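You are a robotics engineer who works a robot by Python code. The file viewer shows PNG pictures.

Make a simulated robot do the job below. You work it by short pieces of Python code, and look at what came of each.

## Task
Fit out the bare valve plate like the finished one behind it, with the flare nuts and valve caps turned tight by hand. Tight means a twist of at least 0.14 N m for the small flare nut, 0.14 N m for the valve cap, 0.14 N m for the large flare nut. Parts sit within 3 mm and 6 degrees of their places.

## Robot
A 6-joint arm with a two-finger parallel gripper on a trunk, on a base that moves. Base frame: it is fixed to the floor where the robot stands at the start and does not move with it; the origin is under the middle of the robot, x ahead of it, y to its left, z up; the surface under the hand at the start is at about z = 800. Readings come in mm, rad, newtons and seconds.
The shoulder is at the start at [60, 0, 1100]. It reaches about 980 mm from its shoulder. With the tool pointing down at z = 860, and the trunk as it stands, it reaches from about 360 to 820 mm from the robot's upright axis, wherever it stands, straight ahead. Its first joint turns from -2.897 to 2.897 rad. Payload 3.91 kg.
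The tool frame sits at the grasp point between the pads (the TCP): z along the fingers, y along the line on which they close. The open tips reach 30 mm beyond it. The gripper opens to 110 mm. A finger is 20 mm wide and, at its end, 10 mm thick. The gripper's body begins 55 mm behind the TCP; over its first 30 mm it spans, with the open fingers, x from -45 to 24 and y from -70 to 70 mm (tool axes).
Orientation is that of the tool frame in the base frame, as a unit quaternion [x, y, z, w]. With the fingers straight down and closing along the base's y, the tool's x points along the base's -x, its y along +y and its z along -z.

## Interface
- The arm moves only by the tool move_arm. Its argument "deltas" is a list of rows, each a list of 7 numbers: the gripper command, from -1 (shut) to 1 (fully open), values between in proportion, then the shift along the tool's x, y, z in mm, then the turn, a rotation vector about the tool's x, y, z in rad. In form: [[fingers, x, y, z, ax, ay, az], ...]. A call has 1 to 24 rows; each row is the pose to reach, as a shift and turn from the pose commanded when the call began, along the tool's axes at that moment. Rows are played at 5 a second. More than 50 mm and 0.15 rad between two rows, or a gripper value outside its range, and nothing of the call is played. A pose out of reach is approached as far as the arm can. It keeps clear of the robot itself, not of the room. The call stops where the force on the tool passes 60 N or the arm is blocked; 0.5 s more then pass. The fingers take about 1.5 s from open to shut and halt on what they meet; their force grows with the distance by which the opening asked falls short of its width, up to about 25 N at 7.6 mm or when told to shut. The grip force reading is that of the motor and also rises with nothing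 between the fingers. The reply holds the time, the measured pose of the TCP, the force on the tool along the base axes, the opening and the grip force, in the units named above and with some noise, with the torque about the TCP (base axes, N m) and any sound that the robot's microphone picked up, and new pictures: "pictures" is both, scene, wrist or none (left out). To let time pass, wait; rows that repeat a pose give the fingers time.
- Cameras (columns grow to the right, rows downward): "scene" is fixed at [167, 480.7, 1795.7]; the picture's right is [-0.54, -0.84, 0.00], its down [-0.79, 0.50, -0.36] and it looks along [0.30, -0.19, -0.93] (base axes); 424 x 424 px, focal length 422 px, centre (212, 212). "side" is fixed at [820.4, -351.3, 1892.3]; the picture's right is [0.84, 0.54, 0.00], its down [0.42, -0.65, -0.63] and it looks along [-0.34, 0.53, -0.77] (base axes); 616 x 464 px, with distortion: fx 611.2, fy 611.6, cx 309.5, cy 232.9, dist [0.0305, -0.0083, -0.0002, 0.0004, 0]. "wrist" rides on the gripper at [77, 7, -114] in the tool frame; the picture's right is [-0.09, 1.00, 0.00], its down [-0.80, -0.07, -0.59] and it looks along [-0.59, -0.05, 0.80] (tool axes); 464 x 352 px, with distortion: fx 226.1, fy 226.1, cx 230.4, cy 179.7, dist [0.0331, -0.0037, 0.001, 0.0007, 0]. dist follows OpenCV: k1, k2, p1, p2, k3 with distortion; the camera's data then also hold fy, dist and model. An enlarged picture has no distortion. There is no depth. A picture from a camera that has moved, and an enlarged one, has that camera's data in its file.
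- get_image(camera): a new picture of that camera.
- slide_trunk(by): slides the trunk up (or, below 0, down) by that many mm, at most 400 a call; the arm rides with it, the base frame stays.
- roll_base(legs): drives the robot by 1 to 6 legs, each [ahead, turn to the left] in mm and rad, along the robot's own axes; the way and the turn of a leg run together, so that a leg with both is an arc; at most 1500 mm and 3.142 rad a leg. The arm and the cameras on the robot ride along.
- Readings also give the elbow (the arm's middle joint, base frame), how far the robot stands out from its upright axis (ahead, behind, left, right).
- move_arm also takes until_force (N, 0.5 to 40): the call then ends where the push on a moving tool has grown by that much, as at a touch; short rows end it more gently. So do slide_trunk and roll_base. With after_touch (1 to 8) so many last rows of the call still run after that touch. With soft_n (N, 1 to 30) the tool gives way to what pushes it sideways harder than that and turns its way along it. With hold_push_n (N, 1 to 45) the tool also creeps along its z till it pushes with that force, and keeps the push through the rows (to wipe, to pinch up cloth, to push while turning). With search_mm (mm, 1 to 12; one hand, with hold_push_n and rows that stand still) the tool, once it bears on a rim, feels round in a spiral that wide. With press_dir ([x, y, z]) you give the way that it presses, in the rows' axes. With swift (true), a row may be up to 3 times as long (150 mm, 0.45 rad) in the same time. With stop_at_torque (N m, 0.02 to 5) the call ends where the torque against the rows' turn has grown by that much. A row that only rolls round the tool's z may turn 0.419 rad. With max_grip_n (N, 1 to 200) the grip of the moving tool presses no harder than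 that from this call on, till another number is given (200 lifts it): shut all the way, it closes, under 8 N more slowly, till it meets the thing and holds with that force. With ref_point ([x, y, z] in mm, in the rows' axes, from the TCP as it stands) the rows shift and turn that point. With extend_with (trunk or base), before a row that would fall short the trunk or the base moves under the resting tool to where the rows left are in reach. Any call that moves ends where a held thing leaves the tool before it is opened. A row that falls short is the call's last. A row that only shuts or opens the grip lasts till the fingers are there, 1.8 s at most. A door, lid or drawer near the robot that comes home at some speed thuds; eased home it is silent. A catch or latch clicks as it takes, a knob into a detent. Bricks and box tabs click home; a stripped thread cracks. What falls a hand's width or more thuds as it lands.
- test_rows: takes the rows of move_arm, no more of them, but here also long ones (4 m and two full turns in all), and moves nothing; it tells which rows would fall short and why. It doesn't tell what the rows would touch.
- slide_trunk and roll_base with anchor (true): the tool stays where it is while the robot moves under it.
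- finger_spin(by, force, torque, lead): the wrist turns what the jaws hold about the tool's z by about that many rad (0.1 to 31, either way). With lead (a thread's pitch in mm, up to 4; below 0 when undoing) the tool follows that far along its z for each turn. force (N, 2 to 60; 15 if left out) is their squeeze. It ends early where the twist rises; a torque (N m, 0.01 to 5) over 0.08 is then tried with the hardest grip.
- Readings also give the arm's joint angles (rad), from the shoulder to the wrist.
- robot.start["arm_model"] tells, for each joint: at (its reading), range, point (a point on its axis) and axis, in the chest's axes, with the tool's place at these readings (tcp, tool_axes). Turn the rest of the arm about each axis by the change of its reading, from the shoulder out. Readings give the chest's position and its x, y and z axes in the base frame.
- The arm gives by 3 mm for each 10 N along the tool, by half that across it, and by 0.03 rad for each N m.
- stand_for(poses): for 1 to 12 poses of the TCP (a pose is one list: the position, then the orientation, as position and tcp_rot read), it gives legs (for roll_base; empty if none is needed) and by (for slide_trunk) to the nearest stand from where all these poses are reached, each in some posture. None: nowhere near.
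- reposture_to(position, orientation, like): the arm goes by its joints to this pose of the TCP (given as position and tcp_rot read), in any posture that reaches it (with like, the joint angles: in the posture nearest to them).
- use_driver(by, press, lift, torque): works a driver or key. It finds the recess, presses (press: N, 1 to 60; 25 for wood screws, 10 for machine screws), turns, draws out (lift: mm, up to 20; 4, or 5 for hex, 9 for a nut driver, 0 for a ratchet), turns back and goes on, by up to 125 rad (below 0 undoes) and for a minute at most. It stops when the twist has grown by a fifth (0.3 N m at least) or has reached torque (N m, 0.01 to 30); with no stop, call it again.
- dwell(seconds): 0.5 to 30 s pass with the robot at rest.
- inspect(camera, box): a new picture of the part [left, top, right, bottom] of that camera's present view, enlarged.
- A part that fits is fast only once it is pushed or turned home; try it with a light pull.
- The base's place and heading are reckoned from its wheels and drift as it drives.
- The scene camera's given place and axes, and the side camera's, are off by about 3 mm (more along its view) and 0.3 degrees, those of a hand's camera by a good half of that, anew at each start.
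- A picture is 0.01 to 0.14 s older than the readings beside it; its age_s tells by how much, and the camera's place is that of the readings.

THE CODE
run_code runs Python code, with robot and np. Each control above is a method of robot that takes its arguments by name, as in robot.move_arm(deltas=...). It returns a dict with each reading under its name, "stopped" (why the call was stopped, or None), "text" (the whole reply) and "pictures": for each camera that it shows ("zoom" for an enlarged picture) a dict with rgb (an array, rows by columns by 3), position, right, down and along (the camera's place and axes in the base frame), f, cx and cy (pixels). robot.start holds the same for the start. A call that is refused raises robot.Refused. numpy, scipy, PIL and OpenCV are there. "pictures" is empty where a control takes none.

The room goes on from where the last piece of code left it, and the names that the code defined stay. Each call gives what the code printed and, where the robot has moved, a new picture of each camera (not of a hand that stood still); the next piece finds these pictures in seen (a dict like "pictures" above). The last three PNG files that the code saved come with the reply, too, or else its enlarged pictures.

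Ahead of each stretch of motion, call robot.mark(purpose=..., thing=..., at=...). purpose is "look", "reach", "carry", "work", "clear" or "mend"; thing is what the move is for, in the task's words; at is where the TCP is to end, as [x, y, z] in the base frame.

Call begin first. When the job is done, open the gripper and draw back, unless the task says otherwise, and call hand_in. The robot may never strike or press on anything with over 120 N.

Request:
begin()

```text
The code runs in /workdir/runs/start0.
time_s: 0.0
position: [423.9, 59.4, 1093.8]
tcp_rot: [0.0, 1.0, 0.0, 0.0]
wrist_force: [0.8, -1.3, -0.8]
ft_torque: [0.01, 0.0, 0.01]
grip_width: 109.6
grip_force: 0.1
joint angles: [-0.162, 0.045, 0.0, 2.192, 0.0, 0.906, 0.162]
elbow: [115.9, 9.2, 1497.2]
trunk travel left (down, up): [-525.0, 85.0]
robot x, y, heading: [-0.7, -1.9, 0.0]
stands out: [476.0, 260.0, 270.0, 263.0]
chest position: [-0.6, 0.6, 1101.1]
chest axes: [[1.0, 0.0, -0.0001], [0.0, 1.0, 0.0], [0.0001, 0.0, 1.0]]
at 0 s; pictures: scene, wrist, side
```

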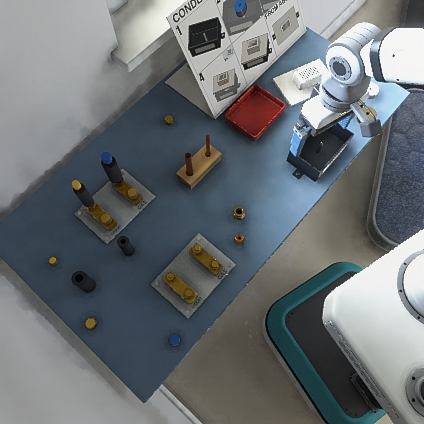

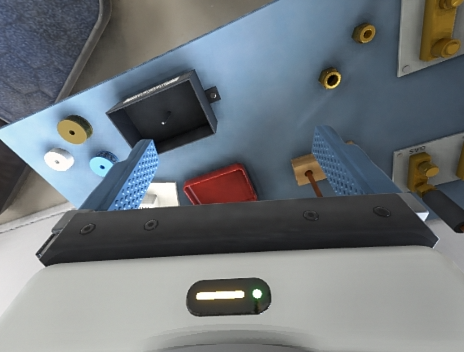

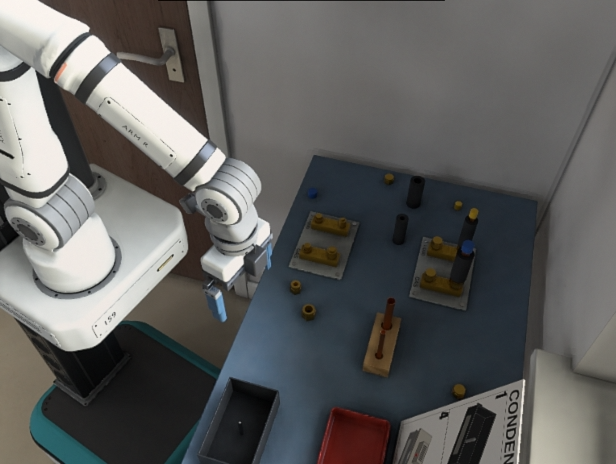

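```python
from PIL import Image
import json
print(robot.start.keys())
print(robot.start['arm_model'])
for k,v in robot.start['pictures'].items():
    print(k,{a:b for a,b in v.items() if a!='rgb'})
r=robot.inspect(camera='side',box=[395,195,505,315])
r=robot.inspect(camera='side',box=[275,195,385,325])
r=robot.inspect(camera='scene',box=[60,140,170,250])
print(r['text'])
```

```text
dict_keys(['stopped', 'text', 'time_s', 'position', 'tcp_rot', 'wrist_force', 'ft_torque', 'grip_width', 'grip_force', 'joint angles', 'elbow', 'trunk travel left (down, up)', 'robot x, y, heading', 'stands out', 'chest position', 'chest axes', 'pictures', 'arm_model'])
{'at': [-0.16249, 0.04485, 0.0, 2.19144, 0.0, 0.9053, 0.16249], 'range': [[-2.86234, 2.86234], [-1.46608, 2.05949], [0.0, 0.0], [0.03491, 2.56563], [-2.86234, 2.86234], [-2.00713, 2.00713], [-3.00197, 3.00197]], 'point': [[59.9, 0.0, -159.8], [59.9, 0.0, 0.2], [65.2, 0.8, 120.0], [114.9, 9.0, 398.1], [229.8, 27.8, 354.7], [425.1, 59.8, 199.4], [425.1, 59.8, 129.4]], 'axis': [[0.0001, 0.0, -1.0], [-0.1618, 0.9868, 0.0], [0.0, 0.0, 0.0], [-0.1618, 0.9868, 0.0], [0.7763, 0.1273, -0.6174], [-0.1618, 0.9868, 0.0], [0.0001, 0.0, -1.0]], 'slides': [False, False, False, False, False, False, False], 'tcp': [425.1, 59.8, -5.6], 'tool_axes': [[-1.0, 0.0, -0.0001], [0.0, 1.0, 0.0], [0.0001, 0.0, -1.0]]}
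scene {'position': array([ 167. ,  480.7, 1795.7]), 'right': array([-0.5363, -0.844 ,  0.    ]), 'down': array([-0.7876,  0.5005, -0.3594]), 'along': array([ 0.3033, -0.1928, -0.9332]), 'f': 421.9, 'cx': 212.0, 'cy': 212.0, 'age_s': 0.104}
wrist {'position': array([ 348.6,   65.8, 1208.2]), 'right': array([ 8.740e-02,  9.962e-01, -3.000e-04]), 'down': array([ 0.8009, -0.0701,  0.5947]), 'along': array([ 0.5924, -0.0523, -0.8039]), 'f': 226.1, 'cx': 230.4, 'cy': 179.7, 'fy': 226.1, 'dist': array([ 0.0331, -0.0037,  0.001 ,  0.0007,  0.    ]), 'model': 'radial', 'age_s': 0.046}
side {'position': array([ 820.4, -351.3, 1892.3]), 'right': array([0.8423, 0.5391, 0.    ]), 'down': array([ 0.4171, -0.6517, -0.6335]), 'along': array([-0.3415,  0.5336, -0.7738]), 'f': 611.2, 'cx': 309.5, 'cy': 232.9, 'fy': 611.6, 'dist': array([ 0.0305, -0.0083, -0.0002,  0.0004,  0.    ]), 'model': 'radial', 'age_s': 0.101}
3.85 times; it has an f, cx and cy of its own
at 0 s; pictures: 002_zoom.png, 003_zoom.png, 004_zoom.png
```

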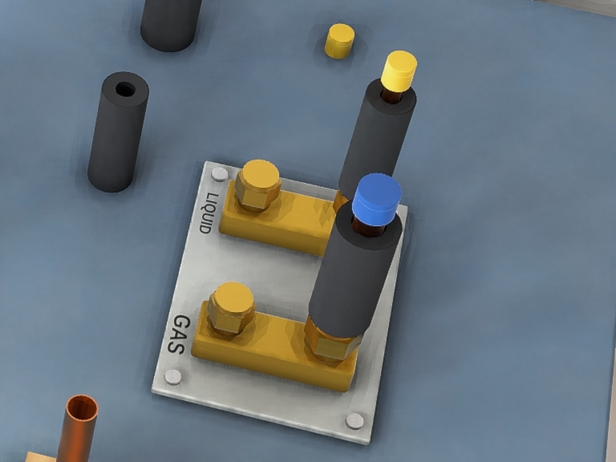

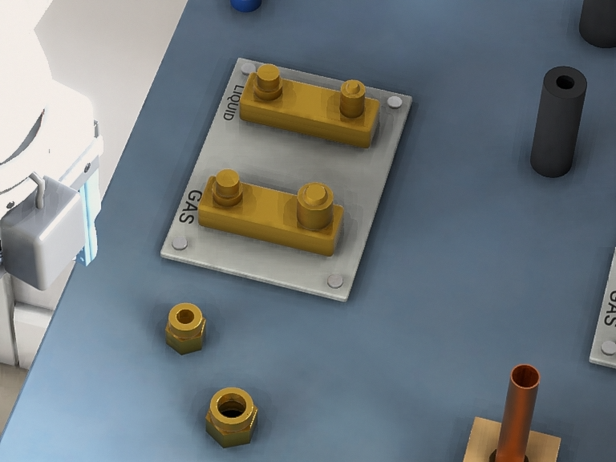

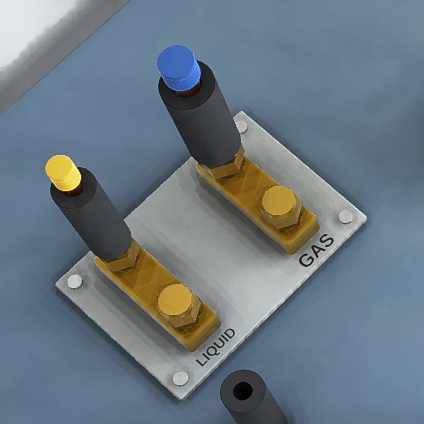

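```python
r=robot.inspect(camera='scene',box=[160,0,310,130])
r=robot.inspect(camera='side',box=[390,370,530,464])
r=robot.inspect(camera='scene',box=[150,100,270,220])
```

```text
at 0 s; pictures: 005_zoom.png, 006_zoom.png, 007_zoom.png
```

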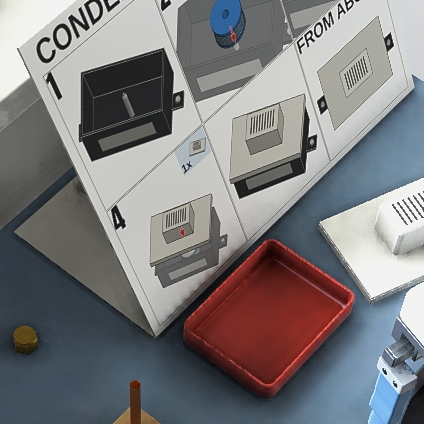

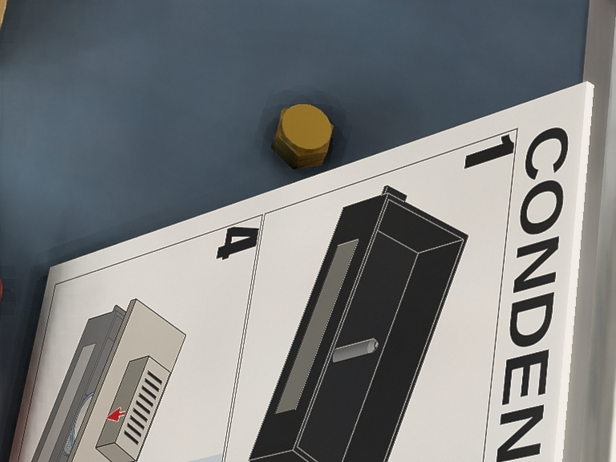

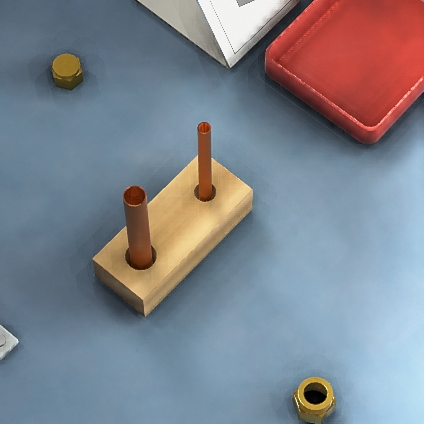

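```python
r=robot.inspect(camera='side',box=[340,285,440,385])
r=robot.inspect(camera='side',box=[375,160,485,250])
r=robot.inspect(camera='scene',box=[35,225,145,335])
```

```text
at 0 s; pictures: 008_zoom.png, 009_zoom.png, 010_zoom.png
```

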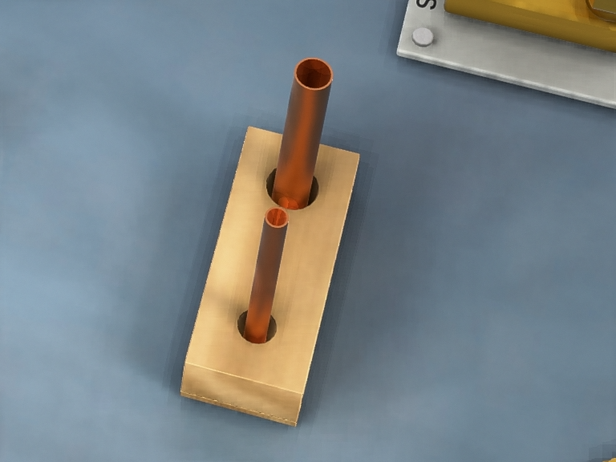

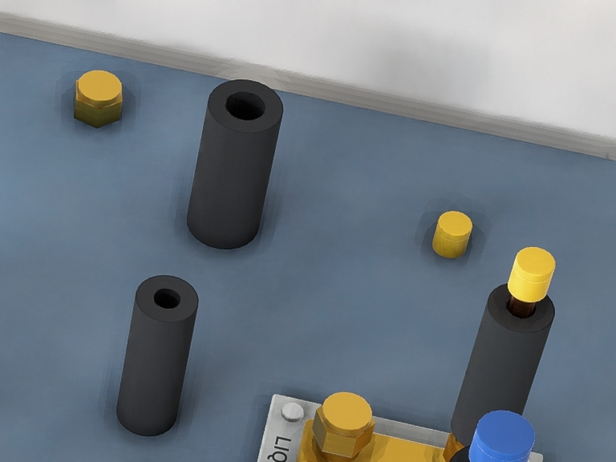

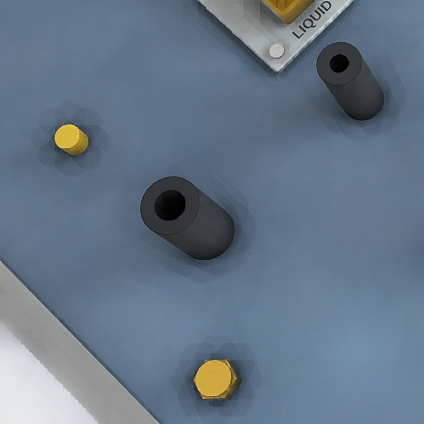

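```python
import cv2, os
from scipy.spatial.transform import Rotation as Rot
np.set_printoptions(precision=2,suppress=True,linewidth=160)
CAM=robot.start['pictures']
def ray(p,u,v):
    fy=p.get('fy',p['f'])
    if 'dist' in p and p['dist'] is not None:
        K=np.array([[p['f'],0,p['cx']],[0,fy,p['cy']],[0,0,1.]])
        x,y=cv2.undistortPoints(np.array([[[u,v]]],float),K,np.array(p['dist'],float))[0,0]
    else:
        x,y=(u-p['cx'])/p['f'],(v-p['cy'])/fy
    d=np.array(p['right'])*x+np.array(p['down'])*y+np.array(p['along'])
    return np.array(p['position'],float),d/np.linalg.norm(d)
def proj(p,X):
    X=np.asarray(X,float); d=X-np.array(p['position'])
    z=d@np.array(p['along']); x=d@np.array(p['right'])/z; y=d@np.array(p['down'])/z
    if 'dist' in p and p['dist'] is not None:
        k1,k2,p1,p2,k3=p['dist']; r2=x*x+y*y; s=1+k1*r2+k2*r2**2+k3*r2**3
        x,y=x*s+2*p1*x*y+p2*(r2+2*x*x), y*s+p1*(r2+2*y*y)+2*p2*x*y
    return np.stack([p['cx']+p['f']*x,p['cy']+p.get('fy',p['f'])*y],-1)
def onz(p,u,v,z):
    o,d=ray(p,u,v); return o+d*(z-o[2])/d[2]
def tri(*obs):
    A=np.zeros((3,3));b=np.zeros(3);rs=[]
    for p,u,v in obs:
        o,d=ray(p,u,v);M=np.eye(3)-np.outer(d,d);A+=M;b+=M@o;rs.append((o,M))
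    X=np.linalg.solve(A,b)
    return X,[round(float(np.linalg.norm(M@(X-o))),2) for o,M in rs]
Z={}
def zoom(name,cam,c,s=6):
    w,h={'scene':(424,424),'side':(616,464),'wrist':(464,352)}[cam]
    bw,bh=w/s,h/s
    l=int(round(min(max(c[0]-bw/2,0),w-bw)));t=int(round(min(max(c[1]-bh/2,0),h-bh)))
    r=robot.inspect(camera=cam,box=[l,t,min(w,l+int(round(bw))),min(h,t+int(round(bh)))])
    Z[name]=r['pictures']['zoom']; return Z[name]
def show(p,fn,box=None,k=2,grid=20,pts=None):
    im=p['rgb'] if isinstance(p,dict) else p
    if box is None: box=[0,0,im.shape[1],im.shape[0]]
    l,t,r,b=[int(x) for x in box]; l=max(l,0);t=max(t,0)
    c=cv2.resize(np.ascontiguousarray(im[t:b,l:r]),None,fx=k,fy=k,interpolation=cv2.INTER_CUBIC)
    if grid:
        for x in range((l//grid+1)*grid,r,grid):
            X=int((x-l+.5)*k); cv2.line(c,(X,0),(X,6),(255,255,255),1)
            if (x//grid)%2==0: cv2.putText(c,str(x),(X-12,18),0,.38,(255,255,255),1)
        for y in range((t//grid+1)*grid,b,grid):
            Y=int((y-t+.5)*k); cv2.line(c,(0,Y),(6,Y),(255,255,255),1)
            if (y//grid)%2==0: cv2.putText(c,str(y),(8,Y+4),0,.38,(255,255,255),1)
    if pts is not None:
        for q in pts:
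            cv2.circle(c,(int(round((q[0]-l+.5)*k*16-8)),int(round((q[1]-t+.5)*k*16-8))),12,(255,0,255),-1,cv2.LINE_AA,4)
    if fn: Image.fromarray(c).save(fn)
    return c
zoom('bare_side','side',(324,245)); zoom('bareL_scene','scene',(180,288)); zoom('bareG_scene','scene',(208,260))
for n in ['bare_side','bareL_scene','bareG_scene']:
    print(n,{a:b for a,b in Z[n].items() if a!='rgb'},Z[n]['rgb'].shape)
    show(Z[n],n+'.png')
```

```text
bare_side {'position': array([ 820.4, -351.3, 1892.3]), 'right': array([0.84, 0.54, 0.  ]), 'down': array([ 0.42, -0.65, -0.63]), 'along': array([-0.34,  0.53, -0.77]), 'f': 3658.7, 'cx': 218.2, 'cy': 161.7, 'age_s': 0.101} (462, 616, 3)
bareL_scene {'position': array([ 167. ,  480.7, 1795.7]), 'right': array([-0.54, -0.84,  0.  ]), 'down': array([-0.79,  0.5 , -0.36]), 'along': array([ 0.3 , -0.19, -0.93]), 'f': 2519.3, 'cx': 400.1, 'cy': -244.8, 'age_s': 0.104} (424, 424, 3)
bareG_scene {'position': array([ 167. ,  480.7, 1795.7]), 'right': array([-0.54, -0.84,  0.  ]), 'down': array([-0.79,  0.5 , -0.36]), 'along': array([ 0.3 , -0.19, -0.93]), 'f': 2519.3, 'cx': 232.9, 'cy': -77.6, 'age_s': 0.104} (424, 424, 3)
at 0 s; pictures: bare_side.png, bareL_scene.png, bareG_scene.png
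```

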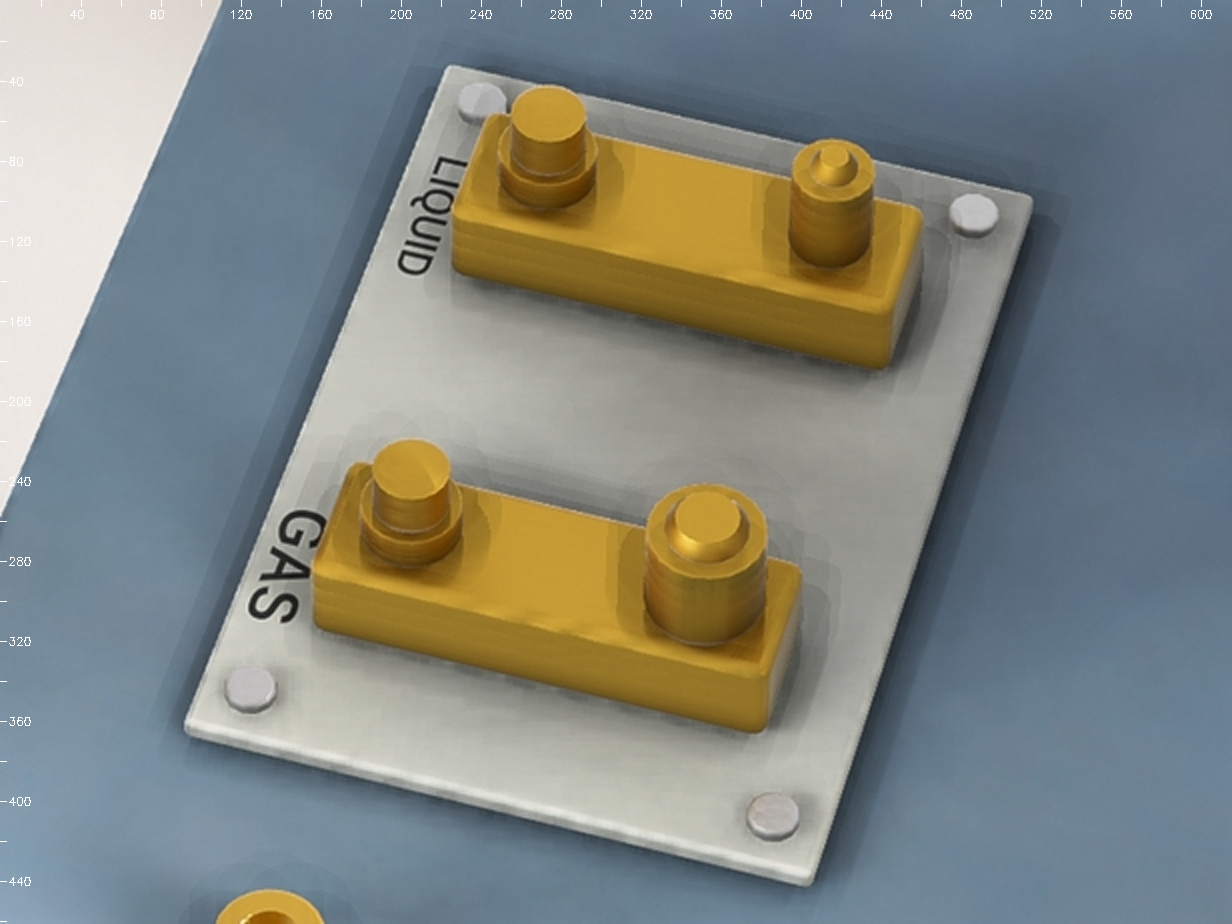

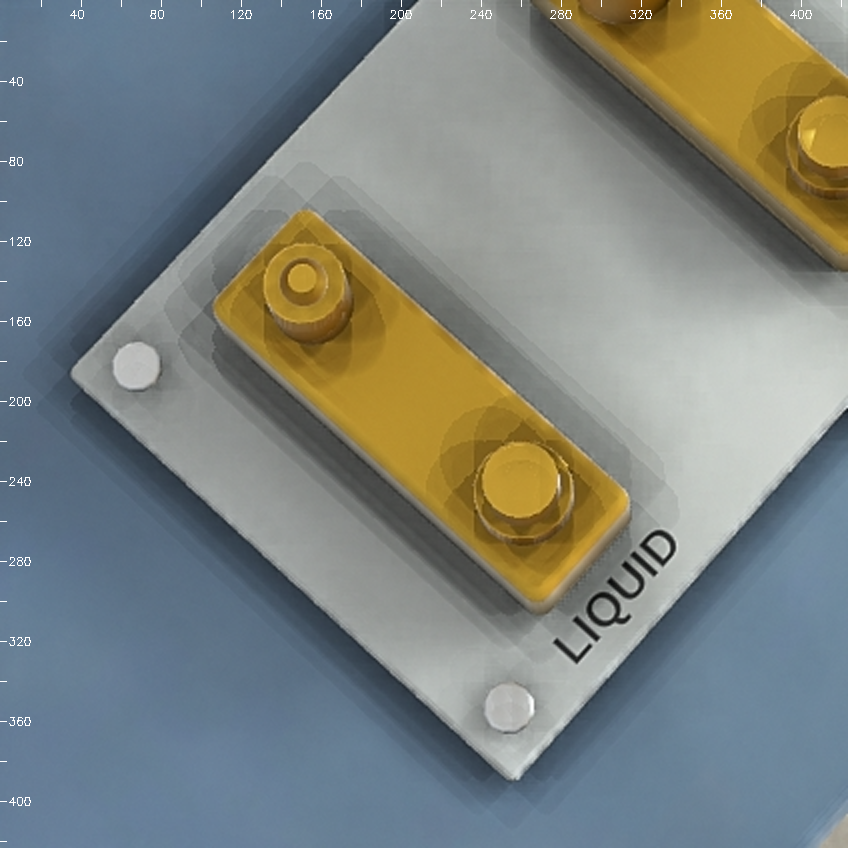

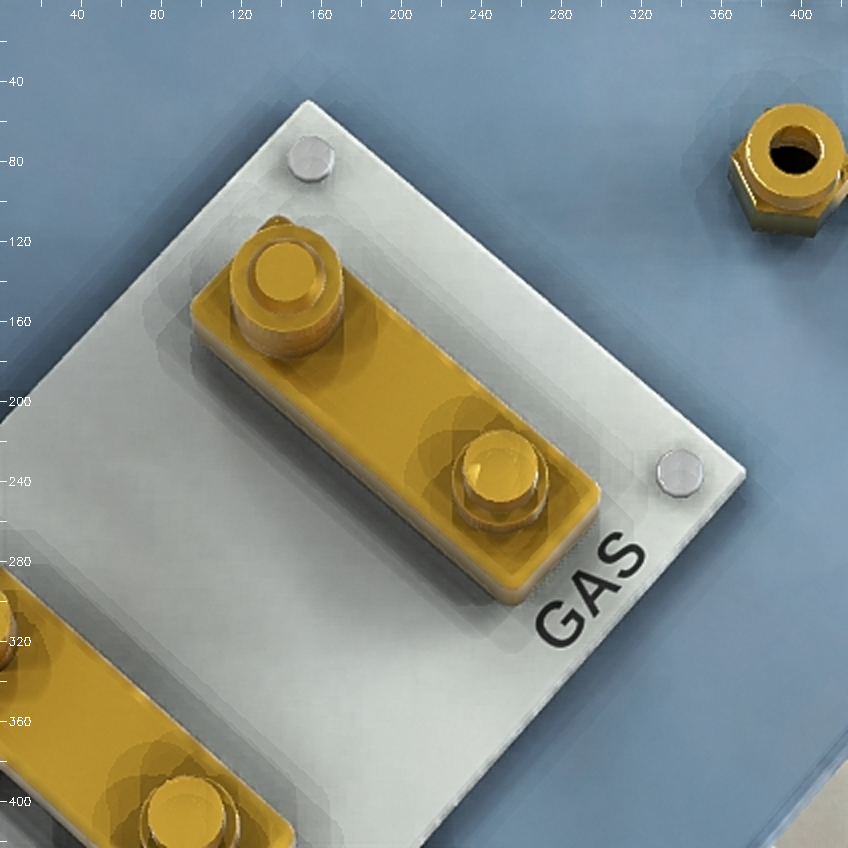

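```python
def D(n,x,y,k=2,l=0,t=0): return (Z[n],(x+.5)/k-.5+l,(y+.5)/k-.5+t)
OBS={}
OBS['stemL']=[D('bare_side',548,113),D('bareL_scene',519,479)]
OBS['noseL']=[D('bare_side',835,157),D('bareL_scene',302,278)]
OBS['stemG']=[D('bare_side',412,468),D('bareG_scene',500,466)]
OBS['noseG']=[D('bare_side',709,516),D('bareG_scene',284,271)]
OBS['rLn']=[D('bare_side',482,102),D('bareL_scene',509,706)]
OBS['rLf']=[D('bare_side',974,214),D('bareL_scene',136,365)]
OBS['rGn']=[D('bare_side',251,687),D('bareG_scene',680,472)]
OBS['rGf']=[D('bare_side',773,815),D('bareG_scene',311,158)]
for k,v in OBS.items(): print(k,*tri(*v))
zoom('fin_side','side',(445,268)); zoom('finL_scene','scene',(97,208)); zoom('finG_scene','scene',(123,180))
for n in ['fin_side','finL_scene','finG_scene']: show(Z[n],n+'.png')
```

```text
stemL [342.32 433.72 833.49] [0.8, 0.8]
noseL [396.61 449.23 839.38] [0.87, 0.87]
stemG [367.19 346.66 833.83] [0.92, 0.92]
noseG [421.6  362.21 840.34] [0.77, 0.77]
rLn [312.67 456.62 796.13] [1.1, 1.1]
rLf [409.59 484.58 795.66] [0.76, 0.76]
rGn [354.21 311.36 796.93] [0.9, 0.9]
rGf [450.94 339.15 796.32] [0.68, 0.68]
at 0 s; pictures: fin_side.png, finL_scene.png, finG_scene.png
```

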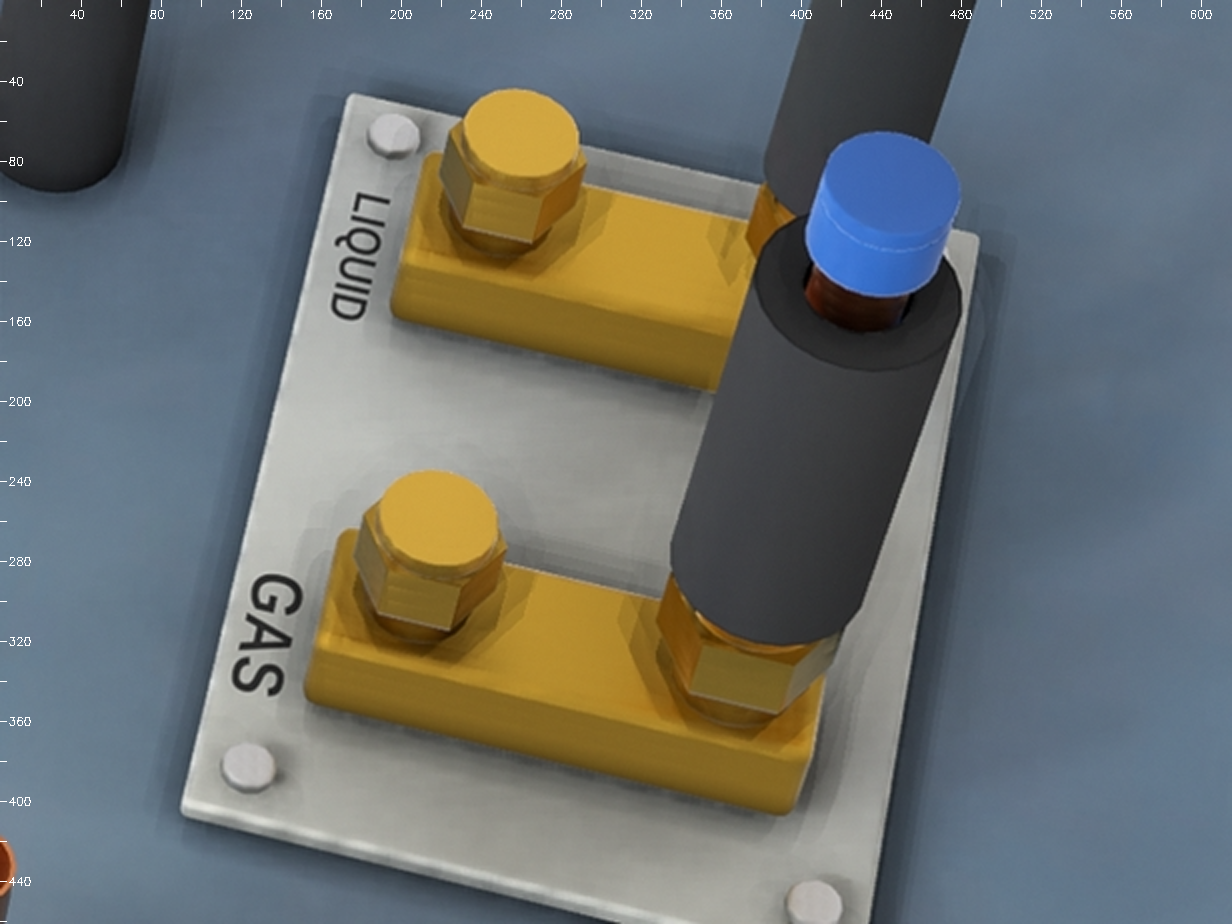

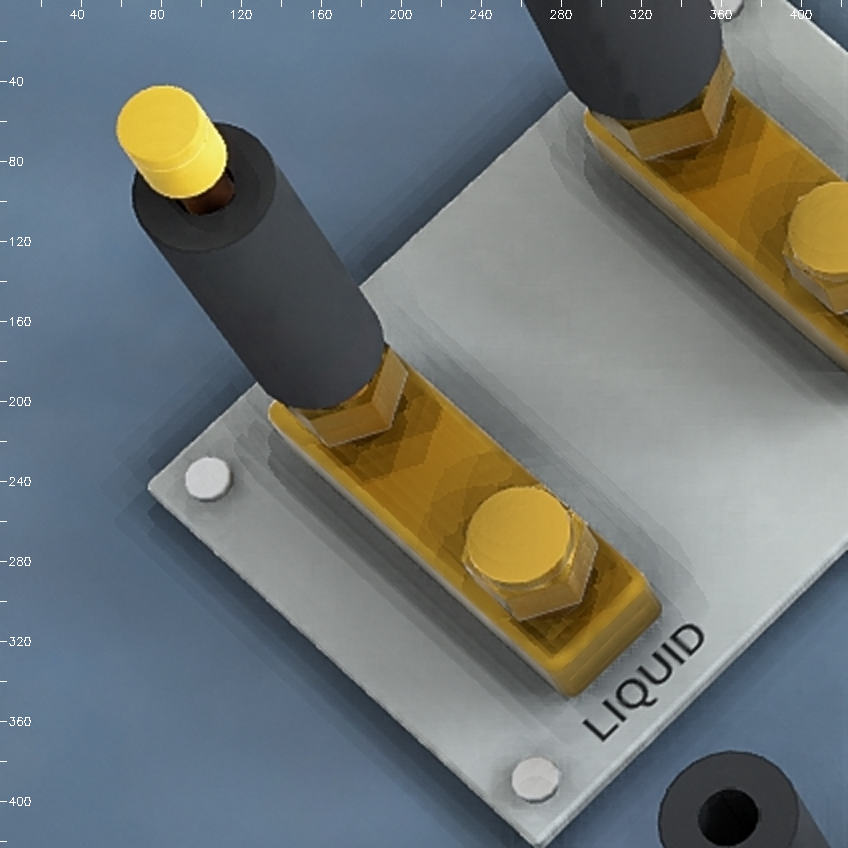

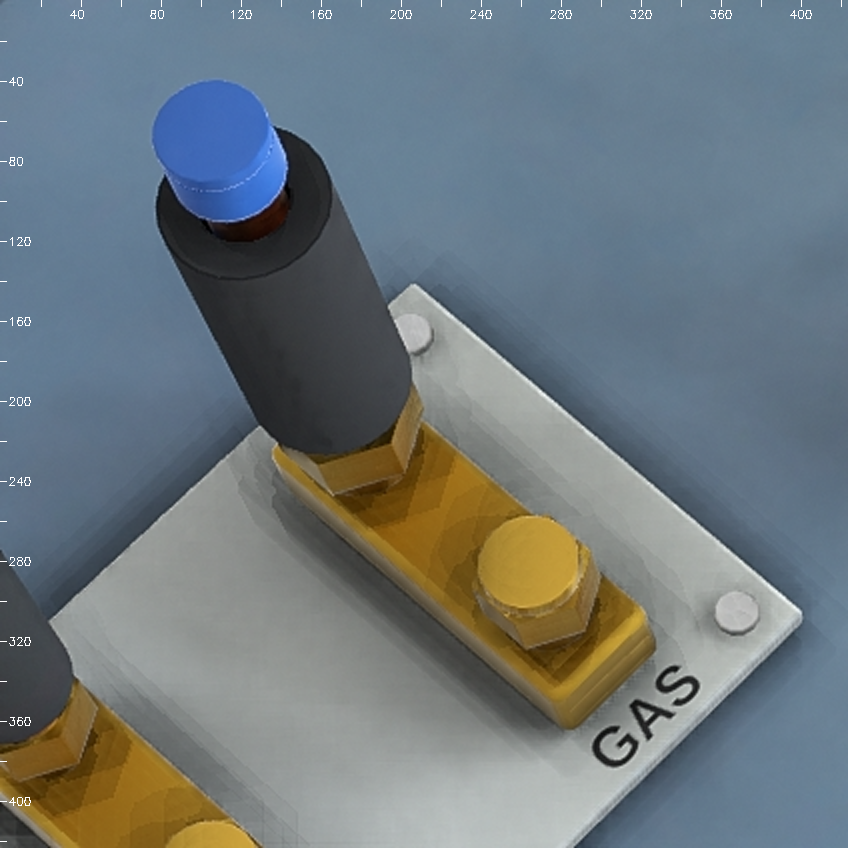

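```python
OBS['f_capL']=[D('fin_side',521,133),D('finL_scene',518,535)]
OBS['f_capG']=[D('fin_side',438,518),D('finG_scene',528,562)]
OBS['f_blue']=[D('fin_side',890,184),D('finG_scene',212,131)]
OBS['f_slvG']=[D('fin_side',858,291),D('finG_scene',244,202)]
OBS['f_rLn']=[D('fin_side',394,134),D('finL_scene',535,778)]
OBS['f_rGn']=[D('fin_side',249,766),D('finG_scene',736,611)]
for k,v in OBS.items():
    if k.startswith('f_'): print(k,*tri(*v))
zoom('slv_side','side',(432,207)); zoom('pipe_side','side',(385,333)); zoom('nut_side','side',(305,300))
for n in ['slv_side','pipe_side','nut_side']: show(Z[n],n+'.png')
```

```text
f_capL [603.76 508.93 839.61] [0.43, 0.43]
f_capG [628.59 421.68 839.86] [0.4, 0.4]
f_blue [682.62 436.65 955.69] [0.4, 0.4]
f_slvG [683.   437.03 927.  ] [0.36, 0.36]
f_rLn [574.2  532.05 794.99] [0.49, 0.49]
f_rGn [615.69 386.56 795.58] [0.38, 0.38]
at 0 s; pictures: slv_side.png, pipe_side.png, nut_side.png
```

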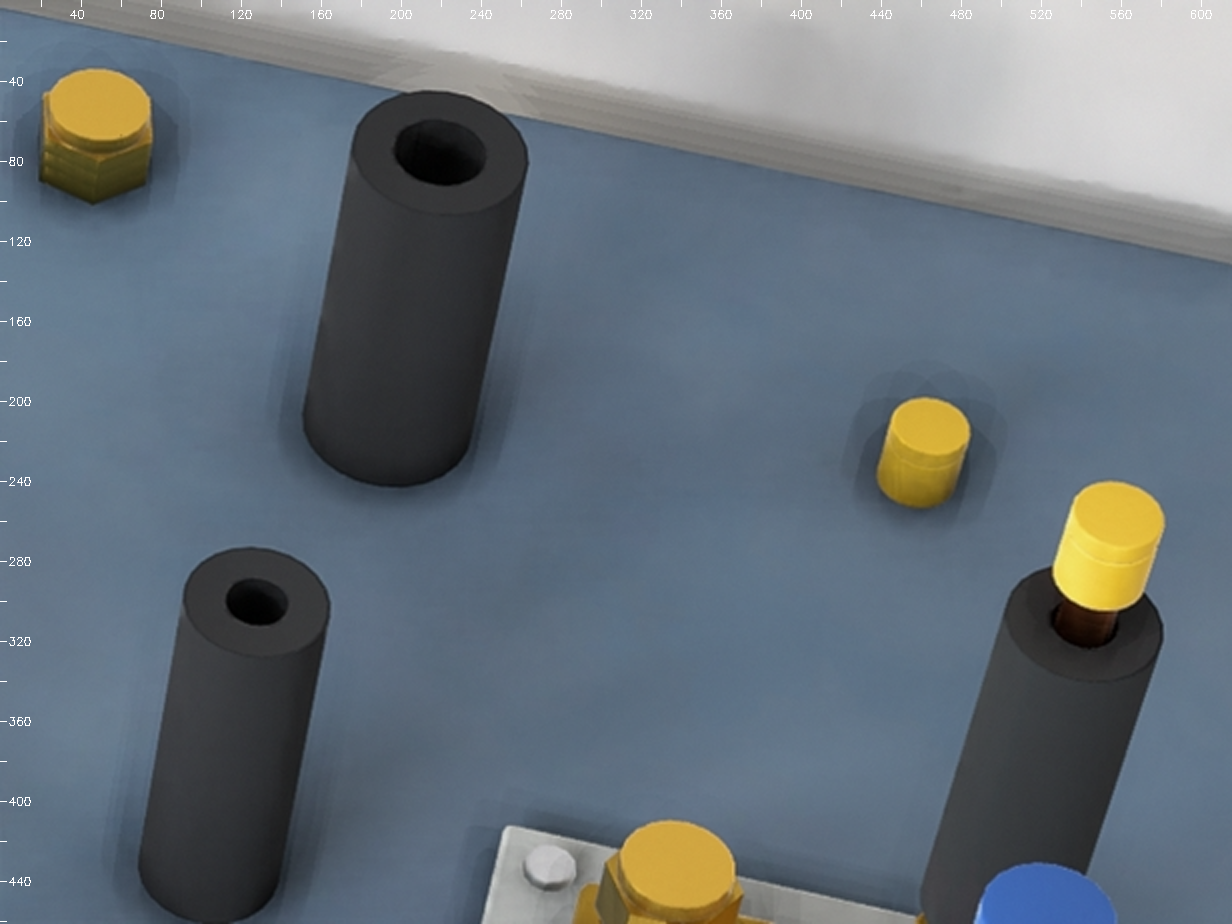

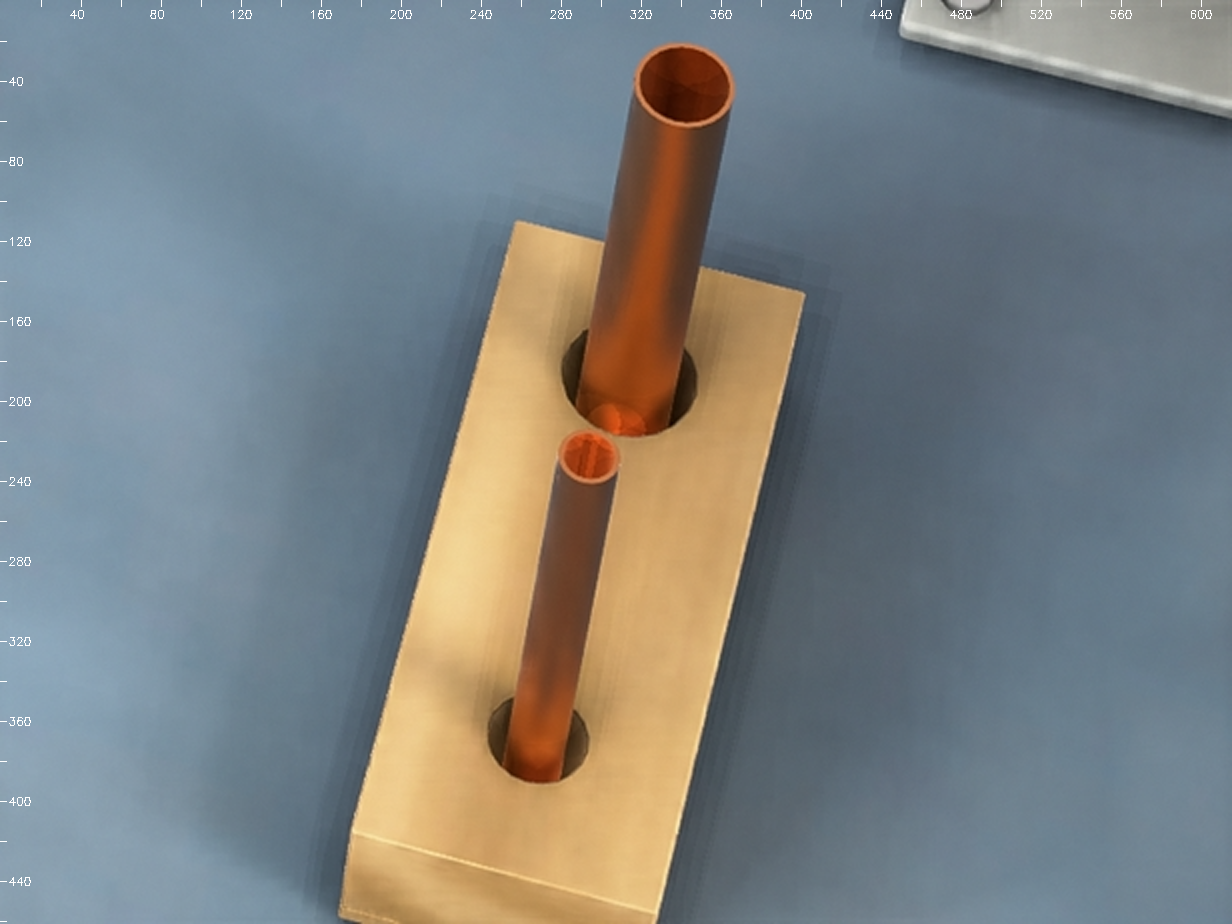

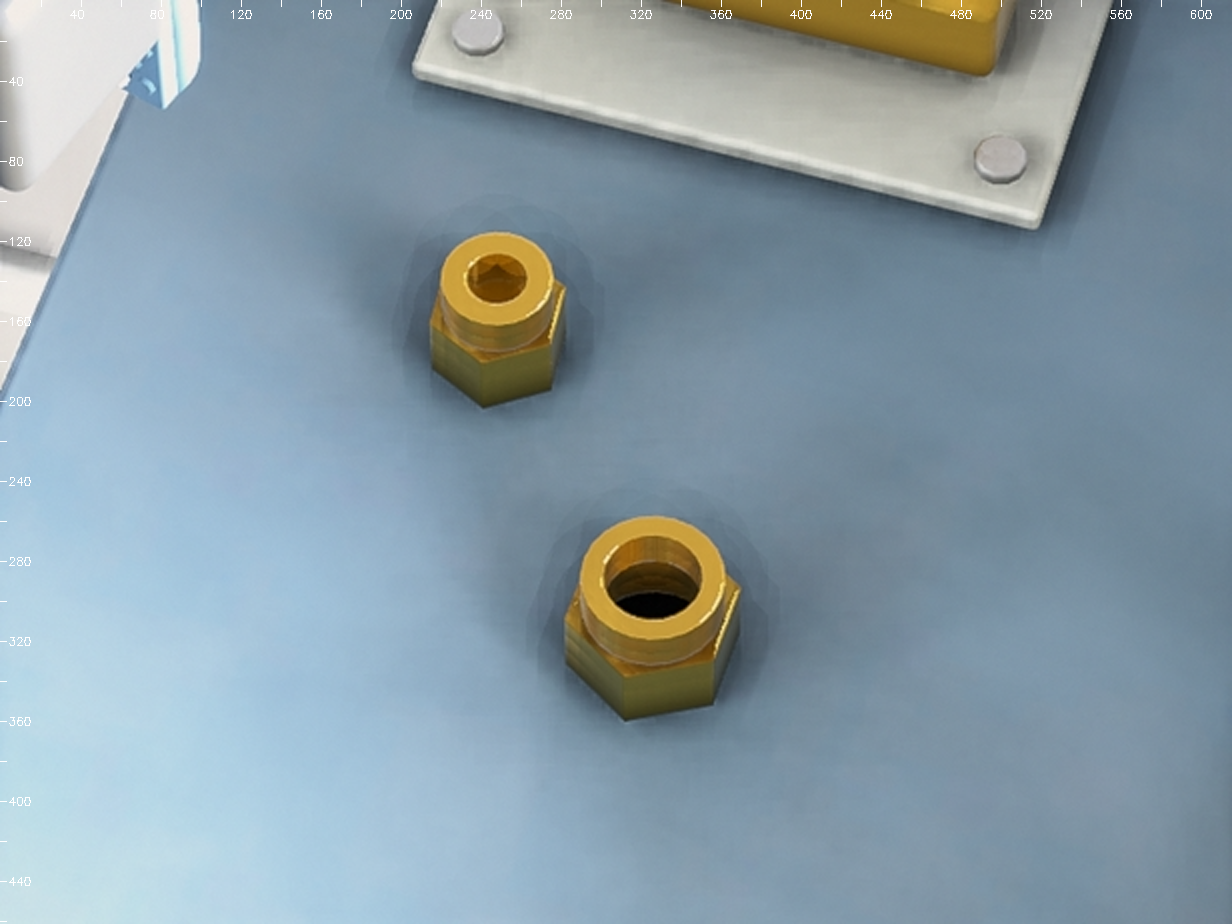

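```python
zoom('slv_scene','scene',(72,270)); zoom('pipe_scene','scene',(198,160)); zoom('nut_scene','scene',(238,226))
for n in ['slv_scene','pipe_scene','nut_scene']: show(Z[n],n+'.png')
```

```text
at 0 s; pictures: slv_scene.png, pipe_scene.png, nut_scene.png
```

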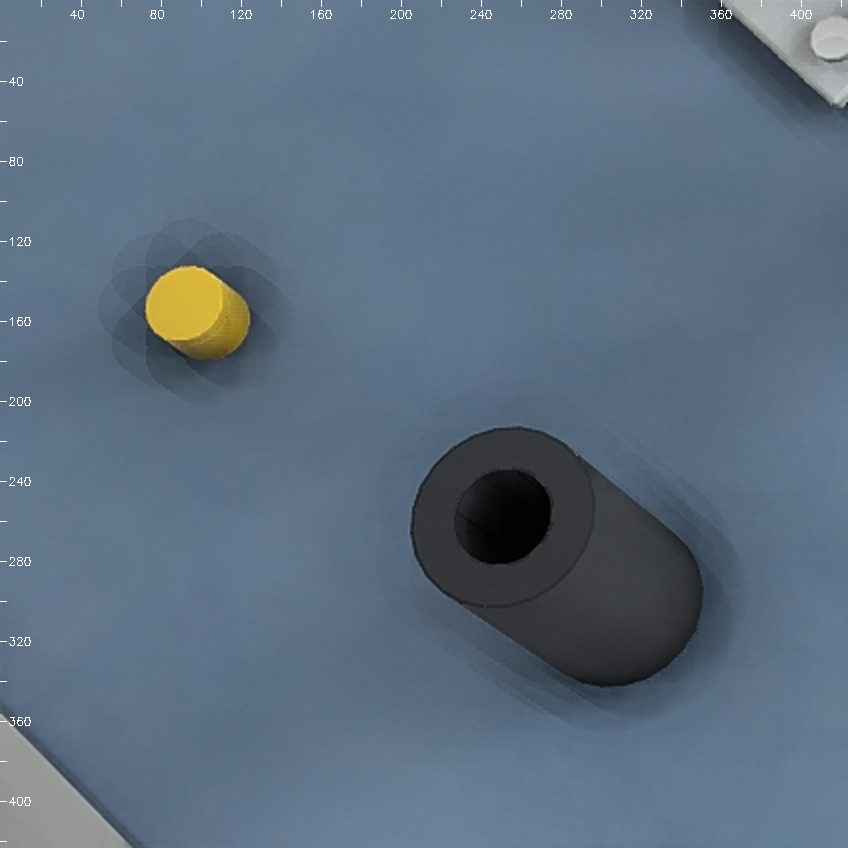

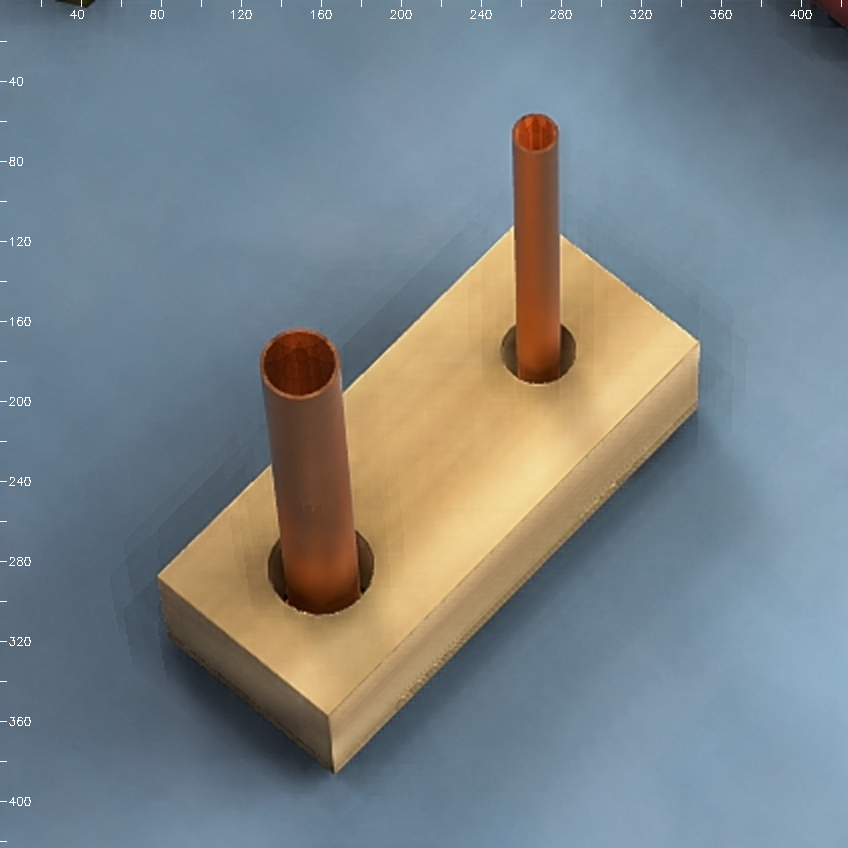

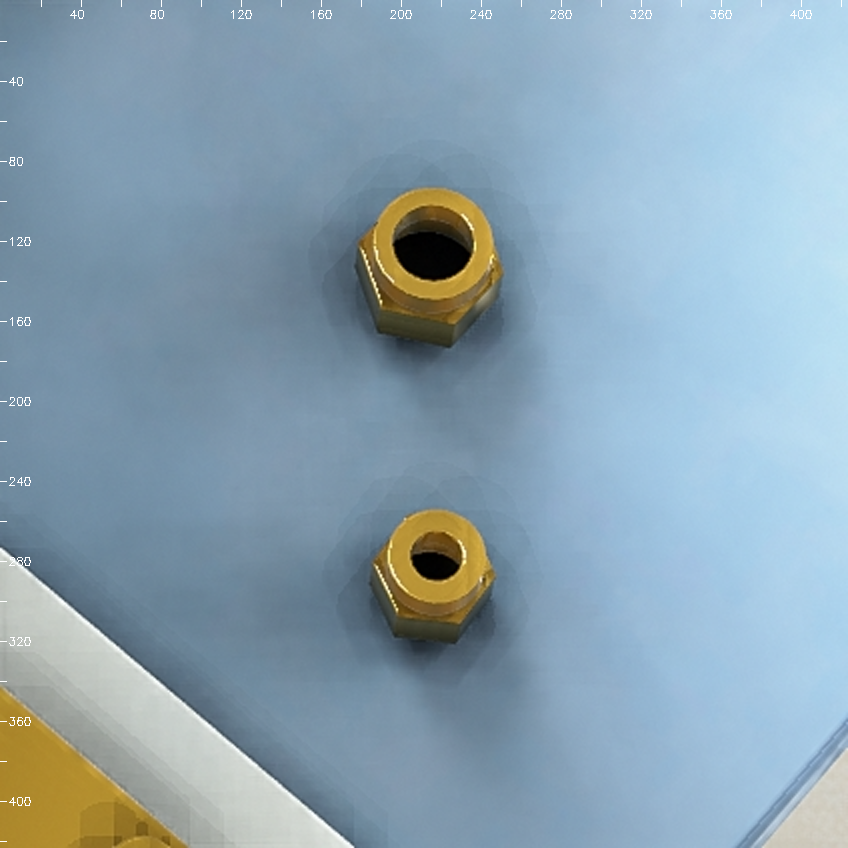

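```python
zoom('a_scene','scene',(90,323)); zoom('b_scene','scene',(175,340)); zoom('c_scene','scene',(168,120)); zoom('d_scene','scene',(125,245))
zoom('a_side','side',(350,186)); zoom('c_side','side',(459,390))
def crop(n,box,k=3): return show(Z[n],None,box,k,20)
im=np.vstack([np.hstack([crop('a_scene',[132,132,292,292]),crop('b_scene',[132,132,292,292])]),np.hstack([crop('c_scene',[132,132,292,292]),crop('d_scene',[132,132,292,292])])])
Image.fromarray(im).save('m1.png')
show(Z['a_side'],'a_side.png',[0,120,616,340]); show(Z['c_side'],'c_side.png',[228,150,388,310],3)
```

```text
at 0 s; pictures: m1.png, a_side.png, c_side.png
```

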